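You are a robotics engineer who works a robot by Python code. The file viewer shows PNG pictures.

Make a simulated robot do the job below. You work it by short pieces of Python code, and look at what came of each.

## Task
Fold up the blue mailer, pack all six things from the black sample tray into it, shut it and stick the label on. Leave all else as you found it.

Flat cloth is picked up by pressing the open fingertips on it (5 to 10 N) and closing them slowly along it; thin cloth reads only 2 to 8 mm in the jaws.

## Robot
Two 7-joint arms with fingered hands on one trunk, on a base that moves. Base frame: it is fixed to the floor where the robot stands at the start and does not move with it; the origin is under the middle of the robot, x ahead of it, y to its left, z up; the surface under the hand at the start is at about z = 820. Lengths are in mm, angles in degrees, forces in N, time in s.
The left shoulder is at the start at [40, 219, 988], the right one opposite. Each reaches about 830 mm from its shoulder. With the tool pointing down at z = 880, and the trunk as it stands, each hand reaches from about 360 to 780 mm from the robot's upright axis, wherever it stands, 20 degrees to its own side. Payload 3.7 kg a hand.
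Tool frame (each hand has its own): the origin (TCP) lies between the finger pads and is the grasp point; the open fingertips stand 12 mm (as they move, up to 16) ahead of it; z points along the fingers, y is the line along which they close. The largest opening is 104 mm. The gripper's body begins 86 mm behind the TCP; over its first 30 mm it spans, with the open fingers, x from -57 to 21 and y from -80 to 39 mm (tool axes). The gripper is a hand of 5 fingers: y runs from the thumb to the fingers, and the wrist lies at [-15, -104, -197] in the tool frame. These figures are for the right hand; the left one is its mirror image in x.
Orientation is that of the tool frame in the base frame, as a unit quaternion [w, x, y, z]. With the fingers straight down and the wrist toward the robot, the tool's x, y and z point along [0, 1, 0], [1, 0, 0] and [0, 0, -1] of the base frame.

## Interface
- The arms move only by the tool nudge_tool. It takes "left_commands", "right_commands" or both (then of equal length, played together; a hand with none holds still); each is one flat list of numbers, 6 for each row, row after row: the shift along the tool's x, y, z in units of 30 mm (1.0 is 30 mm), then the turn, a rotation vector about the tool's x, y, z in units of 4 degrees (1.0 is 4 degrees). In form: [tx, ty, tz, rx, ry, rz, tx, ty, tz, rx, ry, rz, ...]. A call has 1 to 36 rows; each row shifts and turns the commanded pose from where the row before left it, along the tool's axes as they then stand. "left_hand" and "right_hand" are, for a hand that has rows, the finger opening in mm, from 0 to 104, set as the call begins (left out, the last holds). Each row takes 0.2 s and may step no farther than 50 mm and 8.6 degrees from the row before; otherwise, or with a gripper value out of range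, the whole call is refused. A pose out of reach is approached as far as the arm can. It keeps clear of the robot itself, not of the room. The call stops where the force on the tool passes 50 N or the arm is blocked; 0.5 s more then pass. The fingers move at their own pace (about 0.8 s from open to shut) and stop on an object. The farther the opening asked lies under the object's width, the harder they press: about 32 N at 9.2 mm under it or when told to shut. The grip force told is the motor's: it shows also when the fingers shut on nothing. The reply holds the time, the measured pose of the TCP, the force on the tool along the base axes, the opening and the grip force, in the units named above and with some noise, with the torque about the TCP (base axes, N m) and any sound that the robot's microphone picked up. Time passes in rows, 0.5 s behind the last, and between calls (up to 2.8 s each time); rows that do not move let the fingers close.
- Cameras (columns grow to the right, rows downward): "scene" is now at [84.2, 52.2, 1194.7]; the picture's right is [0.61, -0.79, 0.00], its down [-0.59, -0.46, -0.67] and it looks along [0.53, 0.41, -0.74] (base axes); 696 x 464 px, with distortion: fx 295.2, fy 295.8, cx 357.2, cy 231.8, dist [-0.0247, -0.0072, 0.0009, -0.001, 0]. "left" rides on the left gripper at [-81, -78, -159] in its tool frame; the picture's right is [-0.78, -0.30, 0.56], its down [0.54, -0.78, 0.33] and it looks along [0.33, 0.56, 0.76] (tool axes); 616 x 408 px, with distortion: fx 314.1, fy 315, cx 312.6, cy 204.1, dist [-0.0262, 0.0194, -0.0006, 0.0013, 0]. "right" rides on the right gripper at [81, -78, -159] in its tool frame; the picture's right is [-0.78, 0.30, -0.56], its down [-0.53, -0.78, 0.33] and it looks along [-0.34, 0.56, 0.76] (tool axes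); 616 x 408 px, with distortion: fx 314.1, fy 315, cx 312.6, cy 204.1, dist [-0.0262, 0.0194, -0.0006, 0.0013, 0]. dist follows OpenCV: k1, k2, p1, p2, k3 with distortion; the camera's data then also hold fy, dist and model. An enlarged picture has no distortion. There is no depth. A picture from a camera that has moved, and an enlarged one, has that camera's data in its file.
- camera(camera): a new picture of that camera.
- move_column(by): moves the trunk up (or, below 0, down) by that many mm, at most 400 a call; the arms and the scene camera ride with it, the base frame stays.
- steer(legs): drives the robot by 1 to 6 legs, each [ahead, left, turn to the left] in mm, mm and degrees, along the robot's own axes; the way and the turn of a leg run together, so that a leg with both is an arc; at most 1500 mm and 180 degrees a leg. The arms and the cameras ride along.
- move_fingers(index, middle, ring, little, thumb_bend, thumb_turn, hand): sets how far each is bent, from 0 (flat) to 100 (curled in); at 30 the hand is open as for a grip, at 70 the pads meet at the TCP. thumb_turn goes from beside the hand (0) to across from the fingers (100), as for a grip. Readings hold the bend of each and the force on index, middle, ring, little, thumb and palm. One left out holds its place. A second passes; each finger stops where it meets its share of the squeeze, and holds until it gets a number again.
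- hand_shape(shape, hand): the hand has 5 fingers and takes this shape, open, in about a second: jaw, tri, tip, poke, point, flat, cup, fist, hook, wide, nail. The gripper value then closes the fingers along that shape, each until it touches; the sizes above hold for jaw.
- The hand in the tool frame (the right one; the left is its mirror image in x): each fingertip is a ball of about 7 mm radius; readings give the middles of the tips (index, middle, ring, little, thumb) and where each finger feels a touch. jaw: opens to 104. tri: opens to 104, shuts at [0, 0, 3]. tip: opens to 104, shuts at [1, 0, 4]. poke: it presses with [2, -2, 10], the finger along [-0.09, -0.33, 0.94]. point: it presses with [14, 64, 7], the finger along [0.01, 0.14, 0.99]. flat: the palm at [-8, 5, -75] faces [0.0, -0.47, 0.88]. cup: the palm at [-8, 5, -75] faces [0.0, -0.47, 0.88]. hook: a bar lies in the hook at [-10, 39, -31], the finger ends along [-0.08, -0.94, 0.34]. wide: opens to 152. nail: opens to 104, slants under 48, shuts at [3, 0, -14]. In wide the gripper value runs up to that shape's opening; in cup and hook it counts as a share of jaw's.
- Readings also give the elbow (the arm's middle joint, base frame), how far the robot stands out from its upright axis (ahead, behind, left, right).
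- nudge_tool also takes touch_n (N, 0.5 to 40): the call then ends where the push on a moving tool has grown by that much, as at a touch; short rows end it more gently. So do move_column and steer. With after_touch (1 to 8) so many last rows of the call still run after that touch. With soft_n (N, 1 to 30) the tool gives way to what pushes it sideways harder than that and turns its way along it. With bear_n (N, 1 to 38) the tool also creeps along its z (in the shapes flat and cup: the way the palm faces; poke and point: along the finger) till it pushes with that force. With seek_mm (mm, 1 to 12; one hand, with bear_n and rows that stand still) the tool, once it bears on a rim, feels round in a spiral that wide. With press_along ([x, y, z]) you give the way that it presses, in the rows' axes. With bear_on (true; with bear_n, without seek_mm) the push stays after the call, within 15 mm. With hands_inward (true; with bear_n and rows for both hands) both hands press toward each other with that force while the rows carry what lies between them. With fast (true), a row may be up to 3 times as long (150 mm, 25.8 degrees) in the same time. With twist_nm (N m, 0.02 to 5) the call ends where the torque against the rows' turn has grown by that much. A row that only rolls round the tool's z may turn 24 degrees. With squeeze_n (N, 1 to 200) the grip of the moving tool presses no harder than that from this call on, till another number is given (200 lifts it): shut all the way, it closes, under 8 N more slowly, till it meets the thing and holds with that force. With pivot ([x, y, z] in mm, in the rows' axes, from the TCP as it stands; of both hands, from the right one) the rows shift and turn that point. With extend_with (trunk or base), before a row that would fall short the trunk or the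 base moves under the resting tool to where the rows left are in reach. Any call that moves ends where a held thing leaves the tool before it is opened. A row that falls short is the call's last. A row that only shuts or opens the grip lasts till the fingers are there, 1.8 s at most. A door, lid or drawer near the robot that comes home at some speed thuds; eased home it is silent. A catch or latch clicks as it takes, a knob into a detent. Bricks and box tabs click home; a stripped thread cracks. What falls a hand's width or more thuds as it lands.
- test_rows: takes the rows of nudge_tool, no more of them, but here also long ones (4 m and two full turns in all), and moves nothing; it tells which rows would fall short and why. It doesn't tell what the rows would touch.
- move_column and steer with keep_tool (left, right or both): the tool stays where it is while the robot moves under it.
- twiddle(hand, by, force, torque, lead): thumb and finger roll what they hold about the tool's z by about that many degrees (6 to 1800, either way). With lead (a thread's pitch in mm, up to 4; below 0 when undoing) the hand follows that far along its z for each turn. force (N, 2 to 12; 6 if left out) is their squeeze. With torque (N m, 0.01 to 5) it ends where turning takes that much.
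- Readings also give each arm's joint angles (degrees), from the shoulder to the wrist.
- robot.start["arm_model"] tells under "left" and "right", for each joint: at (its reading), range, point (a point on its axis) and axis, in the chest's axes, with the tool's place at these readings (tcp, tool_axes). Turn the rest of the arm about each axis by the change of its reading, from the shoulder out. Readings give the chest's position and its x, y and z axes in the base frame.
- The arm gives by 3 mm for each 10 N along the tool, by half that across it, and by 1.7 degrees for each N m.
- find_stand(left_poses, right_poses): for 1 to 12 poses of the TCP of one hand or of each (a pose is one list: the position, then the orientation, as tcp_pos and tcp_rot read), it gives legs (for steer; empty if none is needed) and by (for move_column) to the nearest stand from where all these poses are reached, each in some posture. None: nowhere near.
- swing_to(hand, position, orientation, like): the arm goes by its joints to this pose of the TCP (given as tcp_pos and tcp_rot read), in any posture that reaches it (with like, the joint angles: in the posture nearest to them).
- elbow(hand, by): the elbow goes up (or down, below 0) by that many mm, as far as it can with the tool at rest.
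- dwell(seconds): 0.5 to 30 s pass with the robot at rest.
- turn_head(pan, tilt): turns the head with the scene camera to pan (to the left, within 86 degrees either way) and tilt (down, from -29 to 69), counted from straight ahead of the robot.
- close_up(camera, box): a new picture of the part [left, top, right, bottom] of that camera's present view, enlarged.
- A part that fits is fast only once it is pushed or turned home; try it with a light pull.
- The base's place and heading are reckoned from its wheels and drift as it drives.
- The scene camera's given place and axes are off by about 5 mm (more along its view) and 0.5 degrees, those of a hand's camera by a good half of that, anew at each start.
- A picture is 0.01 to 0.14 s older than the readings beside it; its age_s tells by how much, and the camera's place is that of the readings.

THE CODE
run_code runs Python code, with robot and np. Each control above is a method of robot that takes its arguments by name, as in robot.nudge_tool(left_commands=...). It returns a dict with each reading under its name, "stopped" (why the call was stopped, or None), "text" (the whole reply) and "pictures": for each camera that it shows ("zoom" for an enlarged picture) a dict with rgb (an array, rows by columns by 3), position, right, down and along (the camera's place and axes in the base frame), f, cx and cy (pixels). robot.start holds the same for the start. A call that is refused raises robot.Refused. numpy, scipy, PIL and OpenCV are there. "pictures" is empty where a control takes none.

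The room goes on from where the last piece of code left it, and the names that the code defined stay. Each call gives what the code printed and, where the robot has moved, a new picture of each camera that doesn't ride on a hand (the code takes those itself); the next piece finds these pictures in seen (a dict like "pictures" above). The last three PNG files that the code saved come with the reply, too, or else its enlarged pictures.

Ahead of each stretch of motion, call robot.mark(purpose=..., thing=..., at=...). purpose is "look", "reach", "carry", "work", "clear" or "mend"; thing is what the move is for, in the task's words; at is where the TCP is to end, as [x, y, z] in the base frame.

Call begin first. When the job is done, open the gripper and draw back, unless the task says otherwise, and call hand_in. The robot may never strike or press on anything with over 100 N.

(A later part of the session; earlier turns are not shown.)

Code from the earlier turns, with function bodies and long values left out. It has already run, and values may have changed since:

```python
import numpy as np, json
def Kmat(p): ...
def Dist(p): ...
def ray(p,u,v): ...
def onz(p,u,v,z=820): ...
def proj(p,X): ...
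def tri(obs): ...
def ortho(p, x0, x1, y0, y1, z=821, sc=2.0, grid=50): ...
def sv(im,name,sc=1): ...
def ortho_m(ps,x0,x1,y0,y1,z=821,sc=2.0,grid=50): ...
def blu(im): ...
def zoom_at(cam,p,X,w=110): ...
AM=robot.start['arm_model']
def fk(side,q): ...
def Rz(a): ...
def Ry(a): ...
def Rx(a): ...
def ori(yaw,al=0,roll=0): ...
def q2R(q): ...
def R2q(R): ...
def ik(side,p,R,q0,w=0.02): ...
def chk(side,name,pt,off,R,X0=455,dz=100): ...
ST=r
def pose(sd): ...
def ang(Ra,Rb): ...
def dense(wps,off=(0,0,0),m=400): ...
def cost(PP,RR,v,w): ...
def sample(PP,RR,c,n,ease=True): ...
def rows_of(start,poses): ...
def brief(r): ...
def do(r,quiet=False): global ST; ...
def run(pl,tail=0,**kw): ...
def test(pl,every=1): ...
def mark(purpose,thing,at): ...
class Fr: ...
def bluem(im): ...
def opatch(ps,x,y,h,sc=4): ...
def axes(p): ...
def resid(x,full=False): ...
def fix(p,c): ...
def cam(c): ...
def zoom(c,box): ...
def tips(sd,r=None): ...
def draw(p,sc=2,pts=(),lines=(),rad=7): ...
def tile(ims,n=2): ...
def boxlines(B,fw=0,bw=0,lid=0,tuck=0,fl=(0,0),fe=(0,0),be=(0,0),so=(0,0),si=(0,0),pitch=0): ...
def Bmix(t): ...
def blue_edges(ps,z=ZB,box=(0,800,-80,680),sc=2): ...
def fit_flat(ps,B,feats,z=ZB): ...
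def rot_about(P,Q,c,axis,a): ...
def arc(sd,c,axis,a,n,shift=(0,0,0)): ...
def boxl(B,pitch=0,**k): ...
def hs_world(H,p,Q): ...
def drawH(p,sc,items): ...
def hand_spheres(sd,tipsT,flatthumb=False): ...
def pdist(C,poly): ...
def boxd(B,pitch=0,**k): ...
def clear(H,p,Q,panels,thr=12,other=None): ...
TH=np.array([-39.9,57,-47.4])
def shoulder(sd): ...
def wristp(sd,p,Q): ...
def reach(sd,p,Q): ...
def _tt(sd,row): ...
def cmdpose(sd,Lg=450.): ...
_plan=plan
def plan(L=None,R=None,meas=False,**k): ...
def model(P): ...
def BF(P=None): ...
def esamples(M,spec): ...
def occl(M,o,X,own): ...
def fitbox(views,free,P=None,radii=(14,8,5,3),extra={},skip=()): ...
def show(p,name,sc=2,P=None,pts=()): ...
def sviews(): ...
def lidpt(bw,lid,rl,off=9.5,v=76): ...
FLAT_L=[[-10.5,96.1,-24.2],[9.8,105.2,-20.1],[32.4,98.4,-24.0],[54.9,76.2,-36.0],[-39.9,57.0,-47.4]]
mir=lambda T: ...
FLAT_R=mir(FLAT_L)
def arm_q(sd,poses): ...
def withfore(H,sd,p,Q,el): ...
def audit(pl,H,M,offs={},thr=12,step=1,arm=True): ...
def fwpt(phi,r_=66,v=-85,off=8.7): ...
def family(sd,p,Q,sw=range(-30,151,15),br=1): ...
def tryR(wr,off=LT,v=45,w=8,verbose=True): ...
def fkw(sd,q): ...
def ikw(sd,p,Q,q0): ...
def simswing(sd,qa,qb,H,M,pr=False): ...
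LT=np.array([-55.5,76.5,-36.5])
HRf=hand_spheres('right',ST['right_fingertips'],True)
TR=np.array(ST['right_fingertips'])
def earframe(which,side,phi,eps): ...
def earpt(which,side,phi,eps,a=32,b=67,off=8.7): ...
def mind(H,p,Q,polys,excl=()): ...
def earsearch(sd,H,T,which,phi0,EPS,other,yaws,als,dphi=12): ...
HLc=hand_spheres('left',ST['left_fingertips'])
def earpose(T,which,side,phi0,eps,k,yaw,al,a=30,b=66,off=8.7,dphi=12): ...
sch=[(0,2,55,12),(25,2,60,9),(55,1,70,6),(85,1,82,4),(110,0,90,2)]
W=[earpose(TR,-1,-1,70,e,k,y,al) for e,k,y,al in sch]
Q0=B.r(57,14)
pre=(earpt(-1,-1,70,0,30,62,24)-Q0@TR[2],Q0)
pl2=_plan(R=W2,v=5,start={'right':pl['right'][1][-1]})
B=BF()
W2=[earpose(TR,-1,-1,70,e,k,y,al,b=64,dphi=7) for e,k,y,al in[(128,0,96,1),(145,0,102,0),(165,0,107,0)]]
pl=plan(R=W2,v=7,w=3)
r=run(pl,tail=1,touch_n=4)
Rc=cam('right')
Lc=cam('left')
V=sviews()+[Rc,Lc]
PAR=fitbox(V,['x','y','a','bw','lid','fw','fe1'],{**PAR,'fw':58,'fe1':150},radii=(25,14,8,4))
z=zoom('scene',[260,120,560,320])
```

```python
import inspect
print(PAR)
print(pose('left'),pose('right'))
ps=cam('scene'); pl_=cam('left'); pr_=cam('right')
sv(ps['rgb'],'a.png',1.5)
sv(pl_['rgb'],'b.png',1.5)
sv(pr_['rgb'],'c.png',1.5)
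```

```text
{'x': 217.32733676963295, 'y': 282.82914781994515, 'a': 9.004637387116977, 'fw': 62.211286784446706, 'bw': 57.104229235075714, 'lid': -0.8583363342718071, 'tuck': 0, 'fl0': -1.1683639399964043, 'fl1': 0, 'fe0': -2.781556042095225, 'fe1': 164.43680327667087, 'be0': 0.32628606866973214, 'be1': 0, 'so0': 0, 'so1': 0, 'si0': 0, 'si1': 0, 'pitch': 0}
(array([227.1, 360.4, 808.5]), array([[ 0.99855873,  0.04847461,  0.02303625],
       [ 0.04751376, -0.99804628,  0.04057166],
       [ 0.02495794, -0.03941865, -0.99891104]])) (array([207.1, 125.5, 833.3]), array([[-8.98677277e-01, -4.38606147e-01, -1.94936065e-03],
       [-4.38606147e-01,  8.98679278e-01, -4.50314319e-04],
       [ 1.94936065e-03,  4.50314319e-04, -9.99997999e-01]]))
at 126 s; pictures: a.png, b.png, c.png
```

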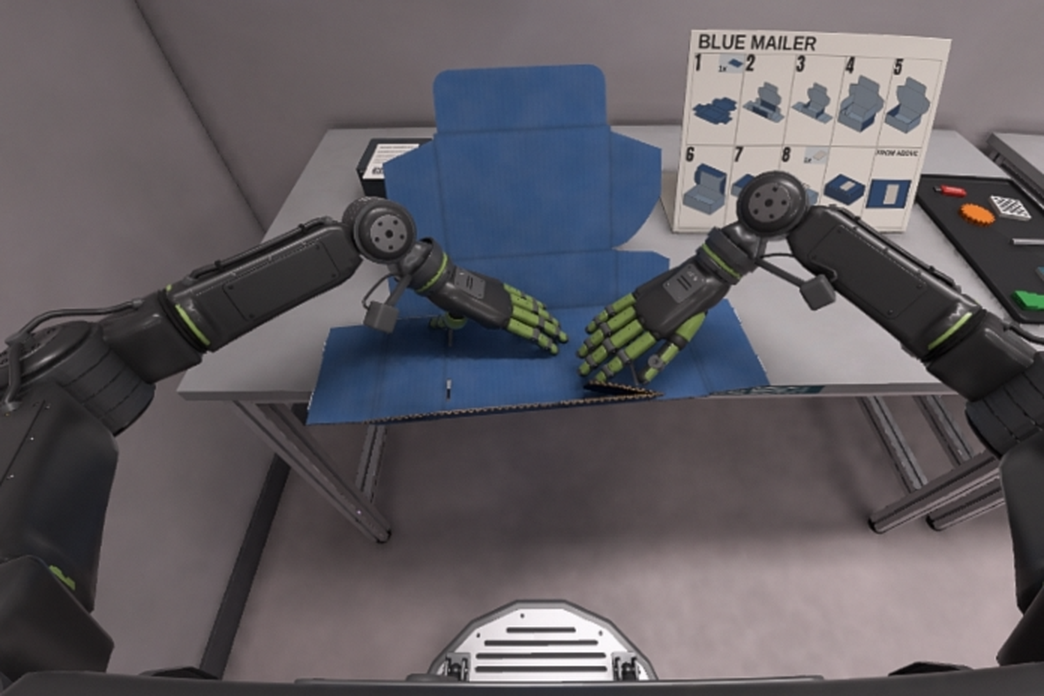

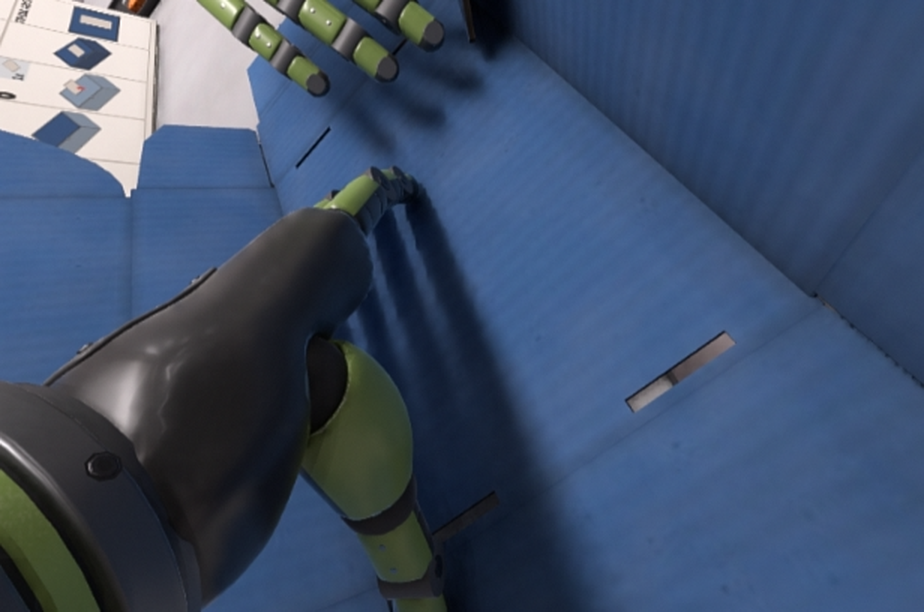

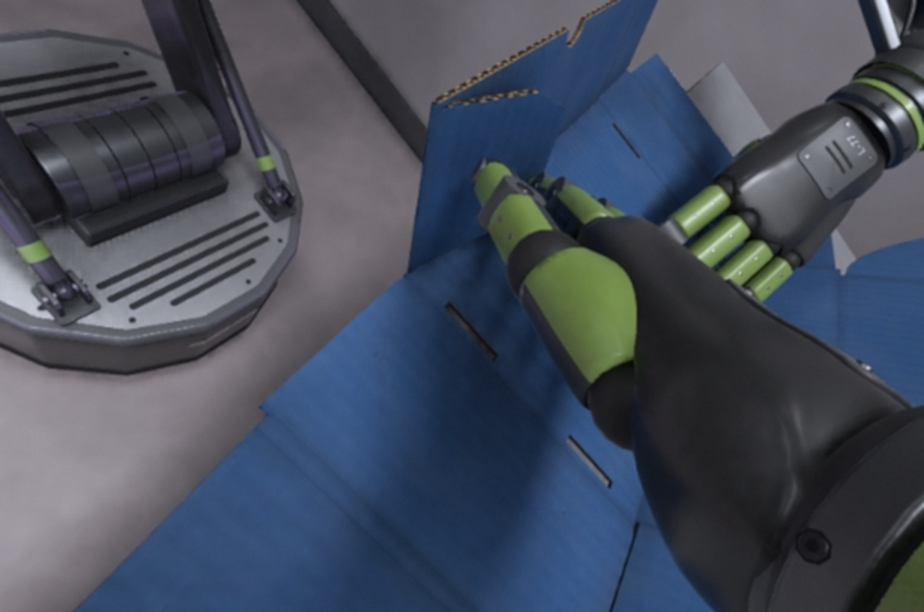

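```python
import dis
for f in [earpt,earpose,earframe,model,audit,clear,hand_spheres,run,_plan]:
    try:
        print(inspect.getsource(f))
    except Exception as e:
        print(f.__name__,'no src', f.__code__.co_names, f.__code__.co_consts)
M=model(PAR)
print(type(M))
for k,v in M.items(): print(k,np.round(B.inv(np.array(v)) if False else np.array([B.inv(x) for x in v]),0).tolist())
print(ST['text'])
print(TR,TH,LT)
print(FLAT_R,FLAT_L)
print(type(HRf), np.array(HRf[0]).shape if isinstance(HRf,tuple) else np.array(HRf,dtype=object).shape)
```

```text
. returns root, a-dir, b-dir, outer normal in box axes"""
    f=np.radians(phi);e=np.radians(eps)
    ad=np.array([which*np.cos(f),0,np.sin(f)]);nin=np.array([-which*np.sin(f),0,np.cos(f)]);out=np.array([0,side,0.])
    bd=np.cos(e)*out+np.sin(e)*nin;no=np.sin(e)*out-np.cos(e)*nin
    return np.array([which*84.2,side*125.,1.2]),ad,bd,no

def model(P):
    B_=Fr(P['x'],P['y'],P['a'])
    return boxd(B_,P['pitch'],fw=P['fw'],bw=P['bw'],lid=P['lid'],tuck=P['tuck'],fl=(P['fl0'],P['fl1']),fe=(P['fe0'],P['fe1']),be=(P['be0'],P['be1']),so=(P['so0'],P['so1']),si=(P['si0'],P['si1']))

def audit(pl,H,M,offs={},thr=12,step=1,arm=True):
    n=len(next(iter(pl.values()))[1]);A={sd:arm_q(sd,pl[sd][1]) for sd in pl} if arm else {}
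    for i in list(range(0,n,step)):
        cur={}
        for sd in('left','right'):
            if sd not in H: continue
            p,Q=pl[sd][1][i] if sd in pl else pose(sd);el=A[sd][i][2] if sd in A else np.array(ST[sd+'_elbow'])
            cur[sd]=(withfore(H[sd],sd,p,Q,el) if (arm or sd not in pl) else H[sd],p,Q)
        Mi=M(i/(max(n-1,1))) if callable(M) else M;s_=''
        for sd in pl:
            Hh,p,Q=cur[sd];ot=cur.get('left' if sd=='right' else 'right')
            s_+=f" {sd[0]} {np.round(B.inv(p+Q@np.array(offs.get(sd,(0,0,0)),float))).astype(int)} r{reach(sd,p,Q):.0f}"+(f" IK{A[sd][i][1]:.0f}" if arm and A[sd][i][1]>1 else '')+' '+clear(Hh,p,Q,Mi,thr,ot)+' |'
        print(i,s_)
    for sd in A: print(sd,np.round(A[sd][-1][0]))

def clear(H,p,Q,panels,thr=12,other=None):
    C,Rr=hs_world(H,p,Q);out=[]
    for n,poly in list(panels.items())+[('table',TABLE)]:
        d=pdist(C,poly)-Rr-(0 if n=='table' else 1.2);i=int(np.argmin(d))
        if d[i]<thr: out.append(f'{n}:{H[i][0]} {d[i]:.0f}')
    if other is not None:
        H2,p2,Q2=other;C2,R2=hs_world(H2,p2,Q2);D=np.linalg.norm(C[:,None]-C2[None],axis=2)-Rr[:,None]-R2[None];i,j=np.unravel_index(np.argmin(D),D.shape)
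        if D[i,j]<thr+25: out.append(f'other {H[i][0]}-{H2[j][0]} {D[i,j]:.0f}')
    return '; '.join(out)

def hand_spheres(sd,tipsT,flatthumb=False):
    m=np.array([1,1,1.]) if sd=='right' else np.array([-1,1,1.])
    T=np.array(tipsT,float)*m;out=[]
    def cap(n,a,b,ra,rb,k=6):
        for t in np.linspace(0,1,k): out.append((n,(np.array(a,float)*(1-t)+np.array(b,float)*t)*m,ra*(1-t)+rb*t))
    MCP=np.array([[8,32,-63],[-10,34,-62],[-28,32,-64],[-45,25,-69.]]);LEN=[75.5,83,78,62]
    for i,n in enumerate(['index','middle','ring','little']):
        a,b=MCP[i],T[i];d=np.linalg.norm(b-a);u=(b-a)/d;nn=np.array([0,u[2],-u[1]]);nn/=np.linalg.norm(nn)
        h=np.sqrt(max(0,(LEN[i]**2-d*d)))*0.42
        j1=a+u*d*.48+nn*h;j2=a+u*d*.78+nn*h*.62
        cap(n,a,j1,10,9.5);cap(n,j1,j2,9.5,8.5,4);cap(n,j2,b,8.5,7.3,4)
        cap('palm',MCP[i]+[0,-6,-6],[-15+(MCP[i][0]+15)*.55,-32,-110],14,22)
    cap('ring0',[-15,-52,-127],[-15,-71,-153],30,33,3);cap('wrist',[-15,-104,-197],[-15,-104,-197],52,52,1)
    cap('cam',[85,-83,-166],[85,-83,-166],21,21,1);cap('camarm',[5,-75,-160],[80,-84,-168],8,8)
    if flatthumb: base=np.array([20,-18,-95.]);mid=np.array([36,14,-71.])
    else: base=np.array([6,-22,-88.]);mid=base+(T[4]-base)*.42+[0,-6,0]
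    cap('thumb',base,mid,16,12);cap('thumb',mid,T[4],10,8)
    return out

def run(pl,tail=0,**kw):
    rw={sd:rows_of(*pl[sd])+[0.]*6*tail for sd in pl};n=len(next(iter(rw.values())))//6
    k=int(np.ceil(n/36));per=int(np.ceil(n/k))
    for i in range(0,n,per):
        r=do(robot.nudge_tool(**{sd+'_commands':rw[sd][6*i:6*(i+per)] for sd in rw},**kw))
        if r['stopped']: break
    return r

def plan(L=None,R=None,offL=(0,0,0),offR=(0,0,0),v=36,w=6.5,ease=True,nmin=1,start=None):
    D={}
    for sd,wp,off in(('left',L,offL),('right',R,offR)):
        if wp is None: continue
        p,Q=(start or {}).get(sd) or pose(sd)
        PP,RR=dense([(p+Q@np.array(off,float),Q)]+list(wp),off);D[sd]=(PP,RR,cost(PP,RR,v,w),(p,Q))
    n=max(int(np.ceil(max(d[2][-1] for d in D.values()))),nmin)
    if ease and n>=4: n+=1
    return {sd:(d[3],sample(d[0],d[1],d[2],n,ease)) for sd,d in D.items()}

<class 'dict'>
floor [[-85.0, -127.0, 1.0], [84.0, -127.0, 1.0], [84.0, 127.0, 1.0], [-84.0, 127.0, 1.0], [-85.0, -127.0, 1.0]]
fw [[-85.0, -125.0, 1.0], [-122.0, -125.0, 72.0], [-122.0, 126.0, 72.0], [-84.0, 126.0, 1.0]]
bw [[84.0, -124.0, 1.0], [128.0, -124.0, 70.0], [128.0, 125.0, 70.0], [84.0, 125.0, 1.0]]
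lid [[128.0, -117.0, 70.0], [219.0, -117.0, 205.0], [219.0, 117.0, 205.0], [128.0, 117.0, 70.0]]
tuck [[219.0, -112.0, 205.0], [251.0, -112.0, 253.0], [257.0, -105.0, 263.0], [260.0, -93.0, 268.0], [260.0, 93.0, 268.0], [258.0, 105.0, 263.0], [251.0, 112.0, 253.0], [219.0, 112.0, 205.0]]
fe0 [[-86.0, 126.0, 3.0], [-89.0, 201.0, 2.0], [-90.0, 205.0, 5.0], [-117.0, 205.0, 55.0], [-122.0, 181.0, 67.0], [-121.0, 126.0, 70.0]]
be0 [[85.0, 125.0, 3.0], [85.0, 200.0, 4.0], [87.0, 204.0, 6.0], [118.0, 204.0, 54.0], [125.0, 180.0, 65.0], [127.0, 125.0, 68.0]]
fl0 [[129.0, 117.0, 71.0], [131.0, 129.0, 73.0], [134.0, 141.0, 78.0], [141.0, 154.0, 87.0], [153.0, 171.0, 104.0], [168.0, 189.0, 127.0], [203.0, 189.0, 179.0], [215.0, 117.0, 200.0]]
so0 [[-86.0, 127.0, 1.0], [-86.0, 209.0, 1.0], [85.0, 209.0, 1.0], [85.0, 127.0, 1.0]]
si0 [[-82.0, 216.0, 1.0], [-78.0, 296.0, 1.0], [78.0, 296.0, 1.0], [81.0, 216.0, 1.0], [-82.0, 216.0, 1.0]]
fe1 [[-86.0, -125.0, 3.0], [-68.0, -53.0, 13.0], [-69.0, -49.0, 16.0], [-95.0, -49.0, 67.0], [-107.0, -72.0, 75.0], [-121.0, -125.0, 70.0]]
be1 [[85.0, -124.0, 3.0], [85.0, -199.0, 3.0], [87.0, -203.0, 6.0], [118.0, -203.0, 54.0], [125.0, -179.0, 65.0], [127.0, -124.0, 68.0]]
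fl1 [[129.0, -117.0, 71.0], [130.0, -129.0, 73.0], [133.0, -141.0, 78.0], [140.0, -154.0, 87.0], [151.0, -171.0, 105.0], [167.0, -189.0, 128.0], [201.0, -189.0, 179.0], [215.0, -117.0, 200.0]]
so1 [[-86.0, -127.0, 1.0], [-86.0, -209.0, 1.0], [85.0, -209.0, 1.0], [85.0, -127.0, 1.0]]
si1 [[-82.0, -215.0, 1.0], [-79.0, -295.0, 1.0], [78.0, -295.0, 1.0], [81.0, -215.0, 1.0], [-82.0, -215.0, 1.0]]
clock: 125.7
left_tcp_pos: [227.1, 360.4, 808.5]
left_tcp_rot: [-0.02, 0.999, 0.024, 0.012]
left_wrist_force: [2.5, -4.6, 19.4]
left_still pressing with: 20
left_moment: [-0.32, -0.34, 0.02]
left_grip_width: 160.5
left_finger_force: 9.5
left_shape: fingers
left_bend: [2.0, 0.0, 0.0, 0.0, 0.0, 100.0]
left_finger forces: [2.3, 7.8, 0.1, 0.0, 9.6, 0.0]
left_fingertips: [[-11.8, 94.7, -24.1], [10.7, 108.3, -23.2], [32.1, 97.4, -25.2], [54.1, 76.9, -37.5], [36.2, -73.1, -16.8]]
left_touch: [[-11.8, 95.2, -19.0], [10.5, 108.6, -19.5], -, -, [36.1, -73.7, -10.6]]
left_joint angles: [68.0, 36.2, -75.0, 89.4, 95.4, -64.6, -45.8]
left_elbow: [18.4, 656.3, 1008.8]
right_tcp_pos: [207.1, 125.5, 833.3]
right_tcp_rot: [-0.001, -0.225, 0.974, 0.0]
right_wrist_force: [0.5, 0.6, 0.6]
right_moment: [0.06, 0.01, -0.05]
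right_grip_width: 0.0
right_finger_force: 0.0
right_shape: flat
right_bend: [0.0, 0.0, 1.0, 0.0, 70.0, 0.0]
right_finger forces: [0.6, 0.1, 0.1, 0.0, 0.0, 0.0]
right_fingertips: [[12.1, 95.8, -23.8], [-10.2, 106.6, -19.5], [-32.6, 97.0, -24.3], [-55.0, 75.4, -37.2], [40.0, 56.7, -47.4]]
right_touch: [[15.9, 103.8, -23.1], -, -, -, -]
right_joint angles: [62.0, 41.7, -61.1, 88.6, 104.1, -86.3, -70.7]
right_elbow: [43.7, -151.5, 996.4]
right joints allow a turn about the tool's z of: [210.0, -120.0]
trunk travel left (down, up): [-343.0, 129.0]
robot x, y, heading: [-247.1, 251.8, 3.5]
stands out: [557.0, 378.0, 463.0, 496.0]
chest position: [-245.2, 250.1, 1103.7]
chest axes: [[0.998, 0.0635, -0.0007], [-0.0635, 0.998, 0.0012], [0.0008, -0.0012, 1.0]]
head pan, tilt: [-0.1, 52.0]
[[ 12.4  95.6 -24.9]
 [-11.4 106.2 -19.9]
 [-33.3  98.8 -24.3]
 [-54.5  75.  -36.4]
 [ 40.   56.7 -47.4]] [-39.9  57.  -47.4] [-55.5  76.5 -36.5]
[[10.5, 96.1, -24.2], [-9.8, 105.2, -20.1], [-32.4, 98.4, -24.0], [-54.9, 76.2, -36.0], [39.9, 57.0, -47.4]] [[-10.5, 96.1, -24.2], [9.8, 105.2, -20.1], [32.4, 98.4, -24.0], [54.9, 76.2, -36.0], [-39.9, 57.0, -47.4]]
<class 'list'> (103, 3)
at 126 s; pictures: none, as the robot has not moved
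```

```python
HLnow=hand_spheres('left',tips('left') if False else ST['left_fingertips'])
oth=(HLnow,)+pose('left')
PAR['fw']=70;PAR['fe1']=100
res=earsearch('right',HRf,TR,+1,57,[0,20,40,60,90,120,140,160],oth,range(40,121,10),[-30,-20,-10,0,10,20],dphi=12)
```

```text
0 {'m10': (80, 80), 'm20': (80, 80), 'm-20': (100, 100), 'r20': (80, 80), 'r10': (90, 90), 'r-10': (100, 100), 'r-20': (110, 110)}
20 {'i10': (60, 80), 'i20': (60, 80), 'i-10': (70, 90), 'i0': (70, 90), 'i-20': (90, 100), 'i-30': (110, 120), 'm0': (60, 90), 'm10': (60, 90), 'm20': (60, 80), 'm-10': (70, 100), 'm-20': (80, 110), 'm-30': (90, 120), 'r20': (60, 80), 'r0': (70, 80), 'r10': (70, 80), 'r-10': (80, 90), 'r-20': (90, 90), 'l10': (80, 90), 'l20': (80, 90), 'l0': (90, 90), 'l-10': (100, 100)}
40 {'i0': (40, 90), 'i10': (40, 90), 'i20': (40, 80), 'i-20': (50, 110), 'i-10': (50, 100), 'i-30': (70, 110), 'm-10': (40, 110), 'm0': (40, 100), 'm10': (40, 90), 'm20': (40, 90), 'm-20': (50, 120), 'm-30': (60, 120), 'r10': (40, 60), 'r20': (40, 50), 'r-10': (50, 60), 'r0': (50, 60), 'r-20': (60, 70), 'r-30': (70, 70), 'l20': (50, 70), 'l0': (60, 70), 'l10': (60, 70), 'l-10': (70, 70)}
60 {'i-30': (40, 100), 'i-20': (40, 100), 'i-10': (40, 100), 'i0': (40, 90), 'i10': (40, 90), 'i20': (40, 90), 'm-30': (40, 120), 'm-20': (40, 120), 'm-10': (40, 110), 'm0': (40, 100), 'm10': (40, 100), 'm20': (40, 90), 'r-30': (40, 120), 'r-20': (40, 120), 'r-10': (40, 40), 'r0': (40, 40), 'r10': (40, 40), 'r20': (40, 40), 'l-20': (60, 60)}
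90 {'i-30': (40, 70), 'i-20': (40, 70), 'i-10': (40, 60), 'i0': (40, 60), 'i10': (40, 60), 'i20': (40, 60), 'm-30': (40, 100), 'm-20': (40, 100), 'm-10': (40, 100), 'm0': (40, 110), 'm10': (40, 100), 'm20': (40, 100), 'r-30': (100, 120), 'r-20': (110, 120), 'r-10': (110, 120), 'r0': (110, 120), 'r10': (110, 110), 'l20': (110, 110), 'l10': (120, 120)}
120 {'i-30': (40, 40), 'i-20': (40, 40), 'i-10': (40, 40), 'i20': (40, 40), 'm-30': (40, 80), 'm-20': (40, 80), 'm-10': (40, 80), 'm0': (40, 80), 'm10': (50, 80), 'm20': (60, 80), 'r-30': (90, 110), 'r-20': (90, 120), 'r-10': (90, 120), 'r0': (90, 120), 'r10': (90, 110), 'r20': (90, 100), 'l10': (100, 120), 'l20': (100, 110), 'l-30': (120, 120), 'l-20': (120, 120), 'l-10': (120, 120), 'l0': (120, 120)}
140 {'m-30': (40, 70), 'm-20': (40, 70), 'm-10': (40, 70), 'm0': (40, 70), 'm10': (60, 70), 'm20': (60, 70), 'r-30': (70, 110), 'r-10': (70, 110), 'r0': (70, 110), 'r10': (70, 100), 'r-20': (80, 110), 'r20': (80, 100), 'l-10': (110, 120), 'l0': (110, 120), 'l10': (110, 120), 'l20': (110, 110), 'l-30': (120, 120), 'l-20': (120, 120)}
160 {'m-30': (40, 50), 'm-20': (40, 50), 'm-10': (40, 50), 'm0': (40, 50), 'm10': (50, 50), 'r-10': (40, 90), 'r0': (40, 90), 'r-30': (50, 110), 'r-20': (50, 100), 'r10': (70, 80), 'r20': (70, 80), 'l-10': (100, 120), 'l0': (100, 120), 'l10': (100, 110), 'l20': (100, 110), 'l-30': (110, 120), 'l-20': (110, 120)}
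at 126 s; pictures: none, as the robot has not moved
```

```python
B=BF()
Mx=model({**PAR,'fw':70,'fe1':100})
wp=[]
for e,k,y,al in [(140,0,100,0),(115,0,92,2),(95,0,86,4)]:
    wp.append(earpose(TR,-1,-1,70,e,k,y,al,dphi=8))
def tp(k,u,v,w,y,al,T=TR,roll=0):
    Q=B.r(y,al,roll);return (B.p(u,v,w)-Q@T[k],Q)
wp+= [tp(1,10,-170,52,82,8),tp(1,85,-220,36,78,10),tp(1,118,-221,26,78,10),tp(1,124,-203,22,79,10)]
wp.append(earpose(TR,+1,-1,57,0,1,80,10,a=30,b=66,off=14,dphi=0))
pl=plan(R=wp,v=30,w=6)
print(len(pl['right'][1]))
audit(pl,{'left':HLnow,'right':HRf},Mx,{'right':TR[1]},thr=12)
print(test(pl))
```

```text
12
0  r [-45 -55  40] r464 fe1:middle -10 |
1  r [-30 -68  45] r464 fe1:middle -8 |
2  r [-17 -88  49] r463 fe1:index -8 |
3  r [ -10 -111   49] r458 fe1:index -2 |
4  r [  -4 -140   50] r464  |
5  r [  10 -170   52] r484  |
6  r [  32 -193   48] r510  |
7  r [  58 -210   42] r538  |
8  r [  87 -220   35] r565  |
9  r [ 116 -222   27] r592  |
10  r [ 123 -200   21] r595 be1:index -5 |
11  r [ 112 -191   19] r585 be1:middle -1; table:middle 12 |
right [ 65.  36. -55.  41. 110. -85. -89.]
12 rows: every row is in reach
right fingertips at the last pose, as now bent (base frame): [[334.0, 101.0, 841.0], [357.0, 112.0, 839.0], [379.0, 102.0, 841.0], [401.0, 77.0, 850.0], [306.0, 60.0, 857.0]]
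{'stopped': None, 'text': 'every row is in reach\nright fingertips at the last pose, as now bent (base frame): [[334.0, 101.0, 841.0], [357.0, 112.0, 839.0], [379.0, 102.0, 841.0], [401.0, 77.0, 850.0], [306.0, 60.0, 857.0]]', 'every row is in reach': '', 'right fingertips at the last pose, as now bent (base frame)': [[334.0, 101.0, 841.0], [357.0, 112.0, 839.0], [379.0, 102.0, 841.0], [401.0, 77.0, 850.0], [306.0, 60.0, 857.0]], 'pictures': {}}
at 126 s; pictures: scene
```

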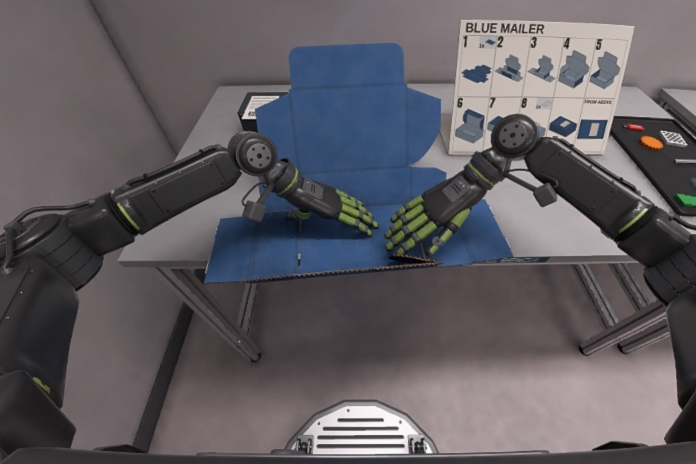

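```python
wp=wp[:3]+[tp(1,10,-170,52,82,8),tp(1,85,-220,34,78,10),tp(1,120,-222,22,78,10),tp(1,127,-205,19,79,10),tp(1,120,-192,20,80,10)]
pl=plan(R=wp,v=30,w=6)
audit(pl,{'left':HLnow,'right':HRf},Mx,{'right':TR[1]},thr=5)
mark('reach','back-right ear of the mailer',wp[-1][0])
r=run(pl)
vs=sviews()+[cam('left'),cam('right')]
PAR.update(fw=70,fe1=100)
PAR=fitbox(vs,['x','y','a','fw','bw','lid','fe1','be1'],PAR);B=BF()
show(vs[0],'a.png',1.5);show(vs[-2],'b.png',1.5);show(vs[-1],'c.png',1.5)
```

```text
0  r [-45 -55  40] r464 fe1:middle -10 |
1  r [-30 -68  45] r464 fe1:middle -8 |
2  r [-17 -88  49] r463 fe1:index -8 |
3  r [ -10 -111   49] r458 fe1:index -2 |
4  r [  -4 -140   50] r465  |
5  r [  10 -170   52] r484  |
6  r [  32 -193   47] r510  |
7  r [  58 -210   41] r538  |
8  r [  87 -220   33] r565  |
9  r [ 115 -223   24] r593  |
10  r [ 127 -204   19] r600 be1:index -0 |
11  r [ 120 -192   20] r592 be1:index -5 |
right [ 67.  34. -56.  36. 109. -86. -91.]
t 128.6 stopped: None
  l [227.4, 362.6, 809.2] F [1.3, 3.6, 22.7] open 160.3 ff [2.7, 9.0, 0.1, 0.0, 10.2, 0.1] q [68, 37, -75, 90, 96, -64, -46]
  r [353.6, 5.2, 801.5] F [3.0, -11.6, 2.9] open 95.9 ff [11.7, 0.0, 0.0, 0.0, 0.0, 0.1] q [66, 34, -55, 35, 109, -86, -92]
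  # right joints allow a turn about the tool's z of: [220.0, -10.0]
{'x': 216.8, 'y': 285.8, 'a': 9.5, 'fw': 61.7, 'bw': 55.8, 'lid': -2.5, 'fe1': 86.0, 'be1': -2.2} n 589 med 0.4
at 129 s; pictures: scene, a.png, b.png, c.png
```

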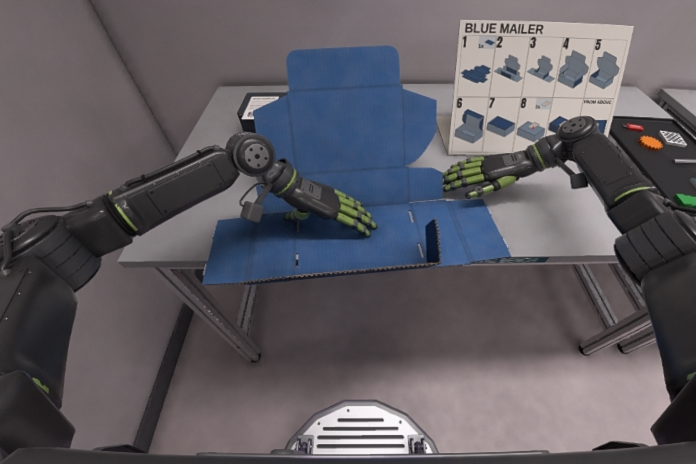

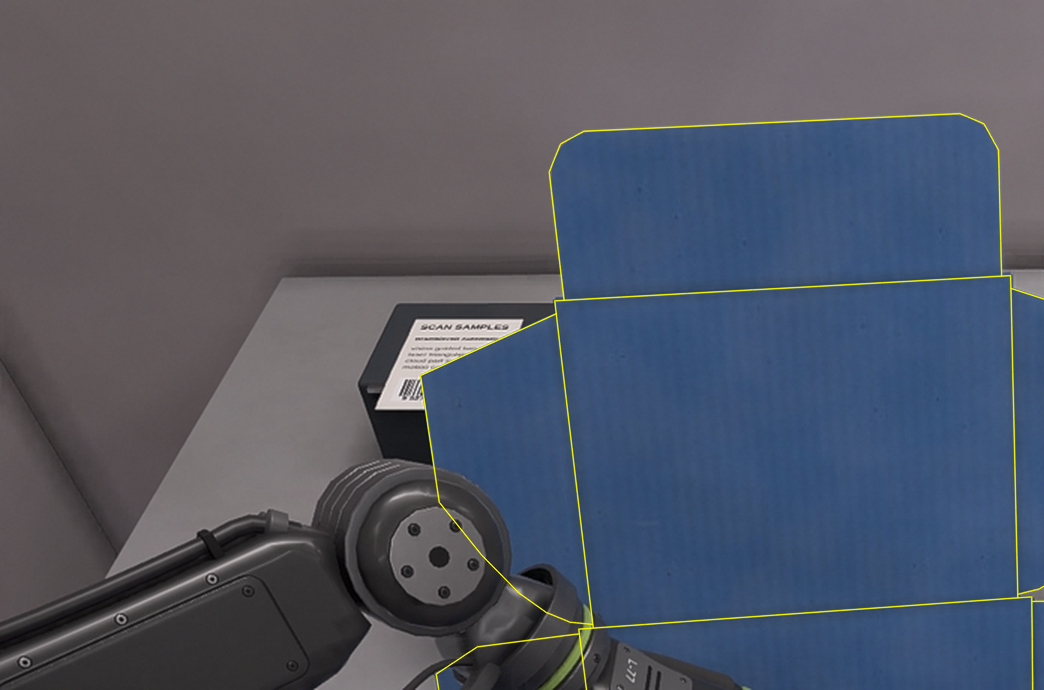

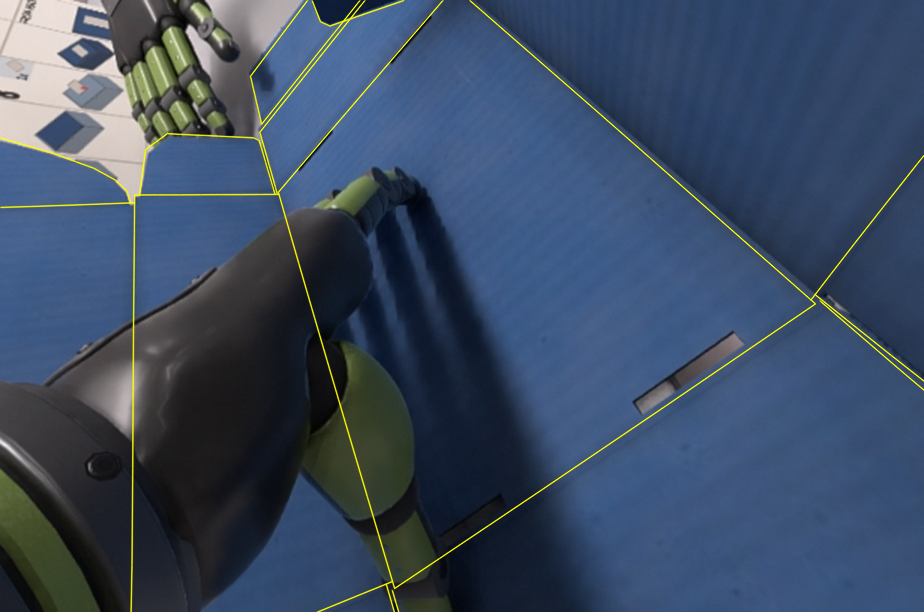

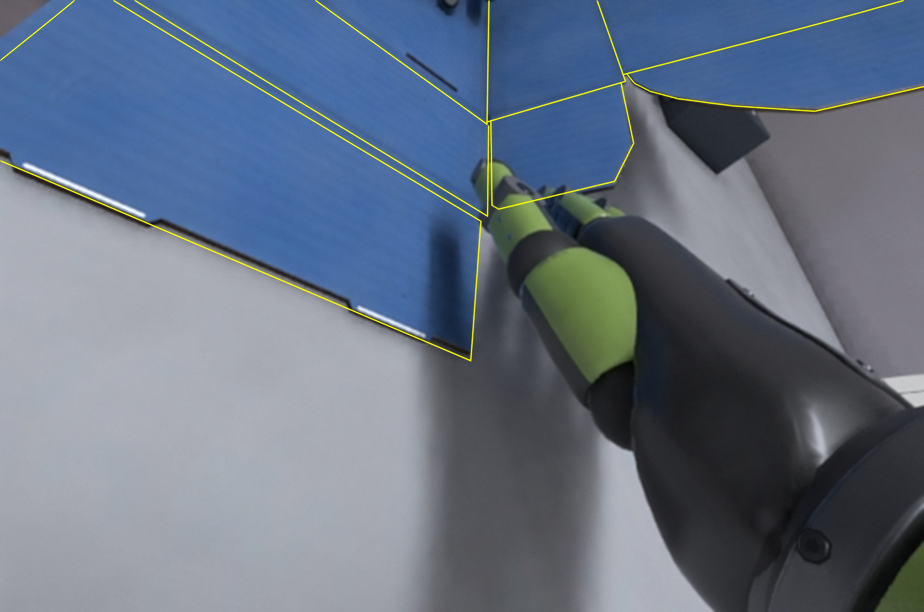

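```python
p,Q=pose('right')
print([np.round(B.inv(p+Q@np.array(t)),1).tolist() for t in ST['right_fingertips']], ST['right_touch'])
t=ST['right_touch'][0]
print(B.inv(p+Q@np.array(t)))
pc,Qc=cmdpose('right');print(B.inv(pc+Qc@TR[0]),B.inv(pc+Qc@TR[1]))
M=model(PAR);print(np.round([B.inv(x) for x in M['be1']],1))
z1=zoom_at('left',vs[-2],B.p(105,-200,22),50);z2=zoom_at('scene',cam('scene'),B.p(105,-200,22),50)
sv(z1['rgb'],'a.png');sv(z2['rgb'],'b.png')
```

```text
[[98.4, -212.1, 19.6], [118.5, -202.3, 20.9], [138.4, -216.8, 23.8], [155.7, -244.4, 32.5], [58.5, -245.6, 38.7]] [[5.8, 101.1, -19.7], None, None, None, None]
[ 101.71257777 -204.45163597   19.96257937]
[  93.40597127 -202.7952034    23.22515876] [ 118.86218216 -195.99433336   20.13817089]
[[  85.6 -124.5    3.3]
 [  87.9 -199.4    1.7]
 [  90.  -203.4    4.5]
 [ 122.1 -203.4   51.6]
 [ 128.7 -179.5   62.9]
 [ 128.7 -124.5   66.5]]
at 129 s; pictures: scene, a.png, b.png
```

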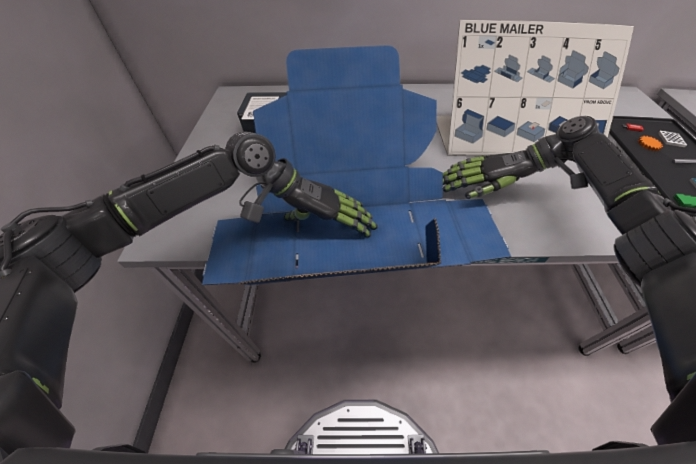

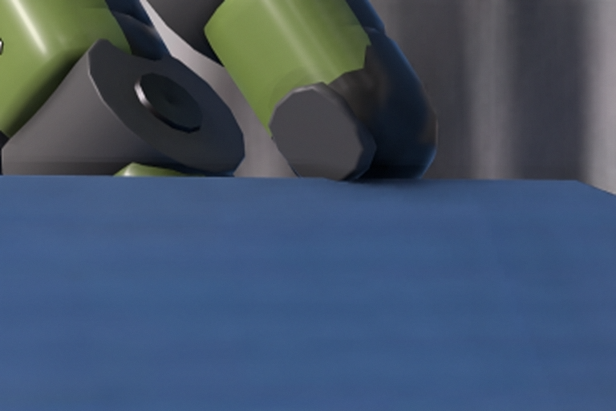

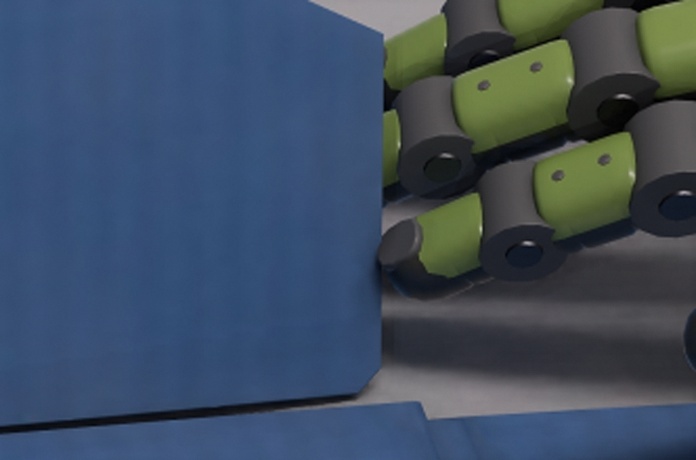

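```python
def earM(key,wk,phi0,sched_eps,dphi):
    def M(t):
        e=np.interp(t,np.linspace(0,1,len(sched_eps)),sched_eps)
        return model({**PAR,key:e,wk:phi0+dphi*np.cos(np.radians(e))})
    return M
wp=[tp(0,100,-217,19,78,10),tp(0,113,-213,16,74,10),tp(0,116,-192,16,73,10)]
sch=[(0,0,73,10),(20,0,72,8),(40,0,70,6),(60,1,70,3),(90,1,70,0),(120,1,66,-3),(135,2,72,-5),(150,2,72,-5)]
wp2=[earpose(TR,+1,-1,56,e,k,y,al,a=24,b=64,dphi=10) for e,k,y,al in sch]
pl=plan(R=wp,v=14,w=4)
audit(pl,{'left':HLnow,'right':HRf},model(PAR),{'right':TR[0]},thr=8)
HLnow=hand_spheres('left',ST['left_fingertips']);oth=(HLnow,)+pose('left')
for (e,k,y,al),(p,Q) in zip(sch,wp2):
    print(e,np.round(B.inv(p+Q@TR[k])),round(reach('right',p,Q)),clear(HRf,p,Q,model({**PAR,'be1':e,'bw':56+10*np.cos(np.radians(e))}),8,oth))
```

```text
0  r [  95 -209   22] r595 be1:index -1 |
1  r [ 103 -217   18] r599 be1:index 5 |
2  r [ 114 -210   16] r594 be1:index 6; table:middle 6 |
3  r [ 116 -198   16] r588 be1:index 1; table:middle 6 |
4  r [ 116 -192   16] r585 be1:index -2; table:middle 6 |
right [ 64.  35. -55.  41. 108. -79. -84.]
0 [ 102. -189.   20.] 571 be1:index -8
20 [  82. -188.   29.] 544 be1:index -3
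40 [  64. -180.   38.] 514 be1:index 1
60 [  51. -165.   47.] 469 be1:index -0
90 [  45. -134.   57.] 448 be1:middle 1
120 [  53. -101.   57.] 432 be1:middle 1
135 [ 61. -86.  53.] 438 fe1:thumb 8; be1:middle -1
150 [ 71. -74.  46.] 447 be1:ring 0; other middle-ring 31
at 129 s; pictures: scene
```

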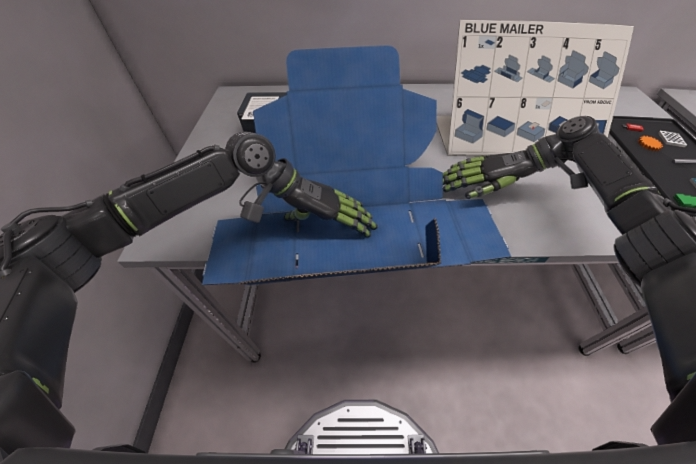

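```python
wp=[tp(0,101,-217,19,78,10),tp(0,116,-213,16,75,10),tp(0,119,-191,16,74,10)]
pl=plan(R=wp,v=14,w=4)
mark('mend','back-right ear of the mailer',wp[-1][0])
r=run(pl,tail=0)
if not r['stopped'] and np.linalg.norm(r['right_wrist_force'])<6:
    mark('work','back-right ear of the mailer',wp2[-1][0])
    pl=plan(R=wp2,v=18,w=4)
    r=run(pl,tail=1)
vs=sviews()+[cam('left'),cam('right')]
PAR.update(be1=150,bw=48)
PAR=fitbox(vs,['x','y','a','fw','bw','lid','fe1','be1'],PAR);B=BF()
show(vs[-2],'b.png',1.5);show(vs[-1],'c.png',1.5)
```

```text
t 130.8 stopped: None
  l [227.6, 362.8, 809.4] F [-0.6, 1.0, 21.7] open 160.2 ff [2.5, 8.9, 0.0, 0.1, 9.8, 0.0] q [68, 36, -75, 89, 96, -64, -46]
  r [366.0, 24.4, 793.3] F [-0.2, -0.1, -0.8] open 0.1 ff [0.0, 0.0, 0.1, 0.1, 0.1, 0.1] q [66, 32, -54, 36, 107, -81, -87]
  # right joints allow a turn about the tool's z of: [200.0, -10.0]
t 134.1 stopped: None
  l [227.6, 362.7, 809.5] F [0.6, 1.3, 21.6] open 159.6 ff [2.4, 8.9, 0.0, 0.0, 9.5, 0.0] q [68, 36, -75, 89, 96, -64, -46]
  r [251.6, 129.8, 850.1] F [-1.1, -0.6, 0.4] open 0.1 ff [0.1, 0.0, 0.6, 0.1, 0.1, 0.0] q [65, 44, -63, 93, 91, -73, -36]
  # right joints allow a turn about the tool's z of: [190.0, -140.0]
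{'x': 217.0, 'y': 285.7, 'a': 9.5, 'fw': 61.7, 'bw': 54.3, 'lid': -1.7, 'fe1': 86.0, 'be1': 151.9} n 581 med 0.36
at 134 s; pictures: scene, b.png, c.png
```

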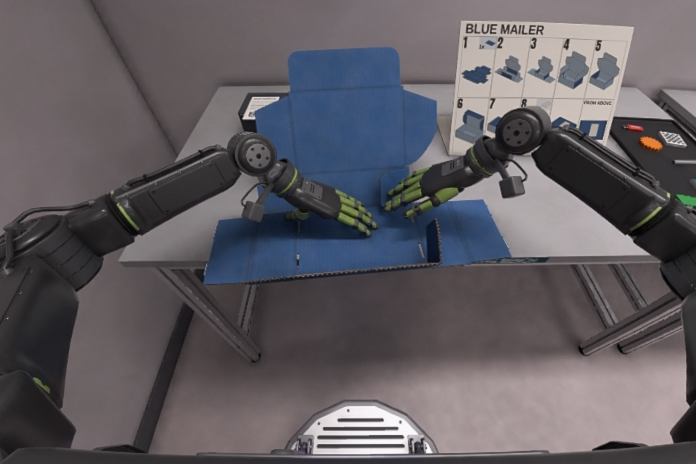

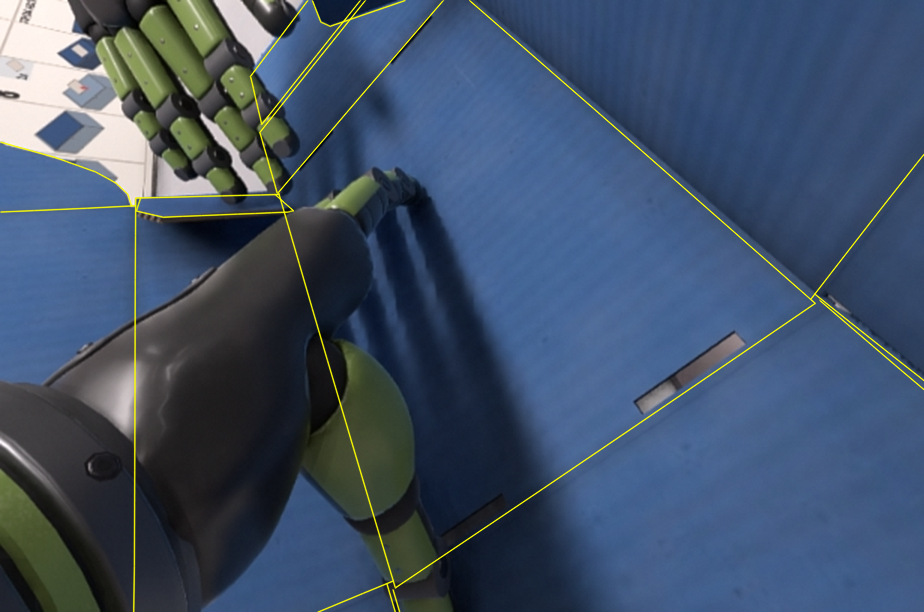

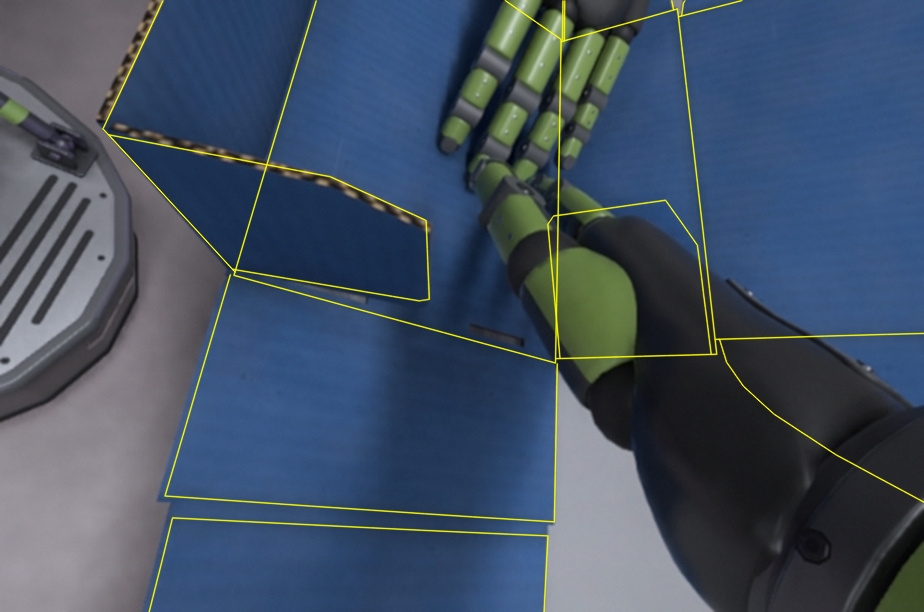

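```python
LC=np.array([-50.9,54.8,-49.6]);IC=np.array([8.3,39.,-59.])
def lc(u,v,w,y,al,roll): 
    Q=B.r(y,al,roll);return (B.p(u,v,w)-Q@LC,Q)
def backc(phi,b=49,r=8.8,eps=90):
    o,ad,bd,no=earframe(+1,-1,phi,eps);return o+(76.3+r)*ad+b*bd
wpA=[earpose(TR,+1,-1,53,e,2,72,-5,a=24,b=64,dphi=0) for e in (162,172)]
wpB=[earpose(TR,+1,-1,55,e,k,y,al,a=26,b=64,dphi=0) for e,k,y,al in [(150,2,72,-5),(130,1,68,-3),(110,1,70,0),(88,1,72,4)]]
wpB+=[tp(1,62,-152,85,73,12,roll=6),tp(1,70,-140,122,74,22,roll=16)]
c=backc(55,r=8.8+14);wpB.append(lc(*c,74,28,24))
plA=plan(R=wpA,v=10,w=4)
pB=_plan(R=wpB,start={'right':wpA[-1]},v=24,w=5)
Mx=model({**PAR,'be1':89,'bw':55})
audit(pB,{'left':HLnow,'right':HRf},Mx,{'right':TR[1]},thr=8)
for phi in [55,62,70,78,85,90]:
    p,Q=lc(*backc(phi),74,28,24)
    print(phi,np.round(backc(phi)),round(reach('right',p,Q)),clear(HRf,p,Q,model({**PAR,'be1':90,'bw':phi}),10,oth),'| L:',clear(withfore(HLnow,'left',*pose('left'),np.array(ST['left_elbow'])),*pose('left'),model({**PAR,'be1':90,'bw':phi}),25))
pC=_plan(R=[lc(*backc(phi),74,28,24) for phi in [55,62,70,78,85,90]]+[lc(*backc(90),74,28,0)],start={'right':wpB[-1]},v=15,w=5)
print(np.round([a[0] for a in arm_q('right',plA['right'][1]+pB['right'][1]+pC['right'][1])]).astype(int))
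print(AM['right']['range'])
```

```text
0  r [ 57 -52  32] r453 be1:palm -12; other middle-ring 20 |
1  r [ 49 -66  44] r443 be1:ring -10 |
2  r [ 54 -92  54] r441 be1:ring -10 |
3  r [  46 -116   59] r448 be1:middle -9 |
4  r [  48 -137   60] r465 be1:middle 3 |
5  r [  57 -147   72] r488  |
6  r [  62 -152   87] r505  |
7  r [  65 -151  103] r514  |
8  r [  68 -144  117] r520  |
9  r [  72 -131  123] r523  |
10  r [  75 -110  124] r520  |
11  r [ 78 -87 125] r516  |
12  r [ 81 -68 125] r513  |
13  r [ 82 -58 125] r511  |
right [ 56.  40. -51.  74. 125. -72. -49.]
55 [  93. -125.   99.] 507 be1:ring 3 | L: floor:middle -2; bw:thumb 20; be0:thumb 12; so0:thumb -1; table:middle 1
62 [  81. -125.   99.] 495 be1:little 3 | L: floor:middle -2; bw:little 18; be0:thumb 12; so0:thumb -1; table:middle 1
70 [  67. -125.   98.] 483 be1:little 4 | L: floor:middle -2; bw:little 16; be0:thumb 11; so0:thumb -1; table:middle 1
78 [  54. -125.   95.] 472 be1:little 3 | L: floor:middle -2; bw:little 14; lid:palm 23; be0:thumb 11; so0:thumb -1; table:middle 1
85 [  43. -125.   90.] 463 be1:little 3 | L: floor:middle -2; bw:little 11; lid:palm 13; be0:thumb 10; fl0:wrist 7; so0:thumb -1; table:middle 1
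90 [  35. -125.   86.] 457 be1:little 3 | L: floor:middle -2; bw:palm 6; lid:palm 6; be0:thumb 10; fl0:wrist -9; so0:thumb -1; table:middle 1
[[ 65  43 -64  92  90 -72 -35]
 [ 65  42 -64  91  90 -72 -36]
 [ 65  40 -65  89  89 -72 -36]
 [ 65  42 -64  92  90 -72 -35]
 [ 65  45 -63  95  91 -72 -34]
 [ 64  49 -61  95  93 -71 -35]
 [ 61  52 -59  93  99 -70 -44]
 [ 59  54 -56  89 104 -71 -53]
 [ 59  52 -54  82 109 -74 -58]
 [ 59  50 -53  76 114 -77 -60]
 [ 59  49 -51  73 118 -79 -60]
 [ 59  48 -51  71 121 -80 -59]
 [ 58  46 -50  70 124 -80 -57]
 [ 57  44 -50  71 124 -78 -54]
 [ 57  43 -51  72 125 -75 -52]
 [ 56  41 -51  74 125 -73 -50]
 [ 56  40 -51  74 125 -72 -49]
 [ 55  40 -51  74 125 -71 -49]
 [ 53  42 -51  77 125 -70 -49]
 [ 51  44 -51  82 125 -68 -48]
 [ 49  47 -50  86 125 -67 -48]
 [ 47  49 -50  89 126 -65 -48]
 [ 45  50 -50  92 125 -63 -49]
 [ 43  51 -49  94 123 -60 -53]
 [ 42  52 -49  96 121 -58 -56]
 [ 41  52 -48  97 119 -56 -60]
 [ 40  52 -48  97 118 -54 -63]
 [ 40  52 -47  97 117 -53 -65]]
[[-66.0, 170.0], [-23.0, 147.0], [-147.0, 147.0], [2.0, 144.0], [-164.0, 164.0], [-115.0, 115.0], [-172.0, 172.0]]
at 134 s; pictures: scene
```

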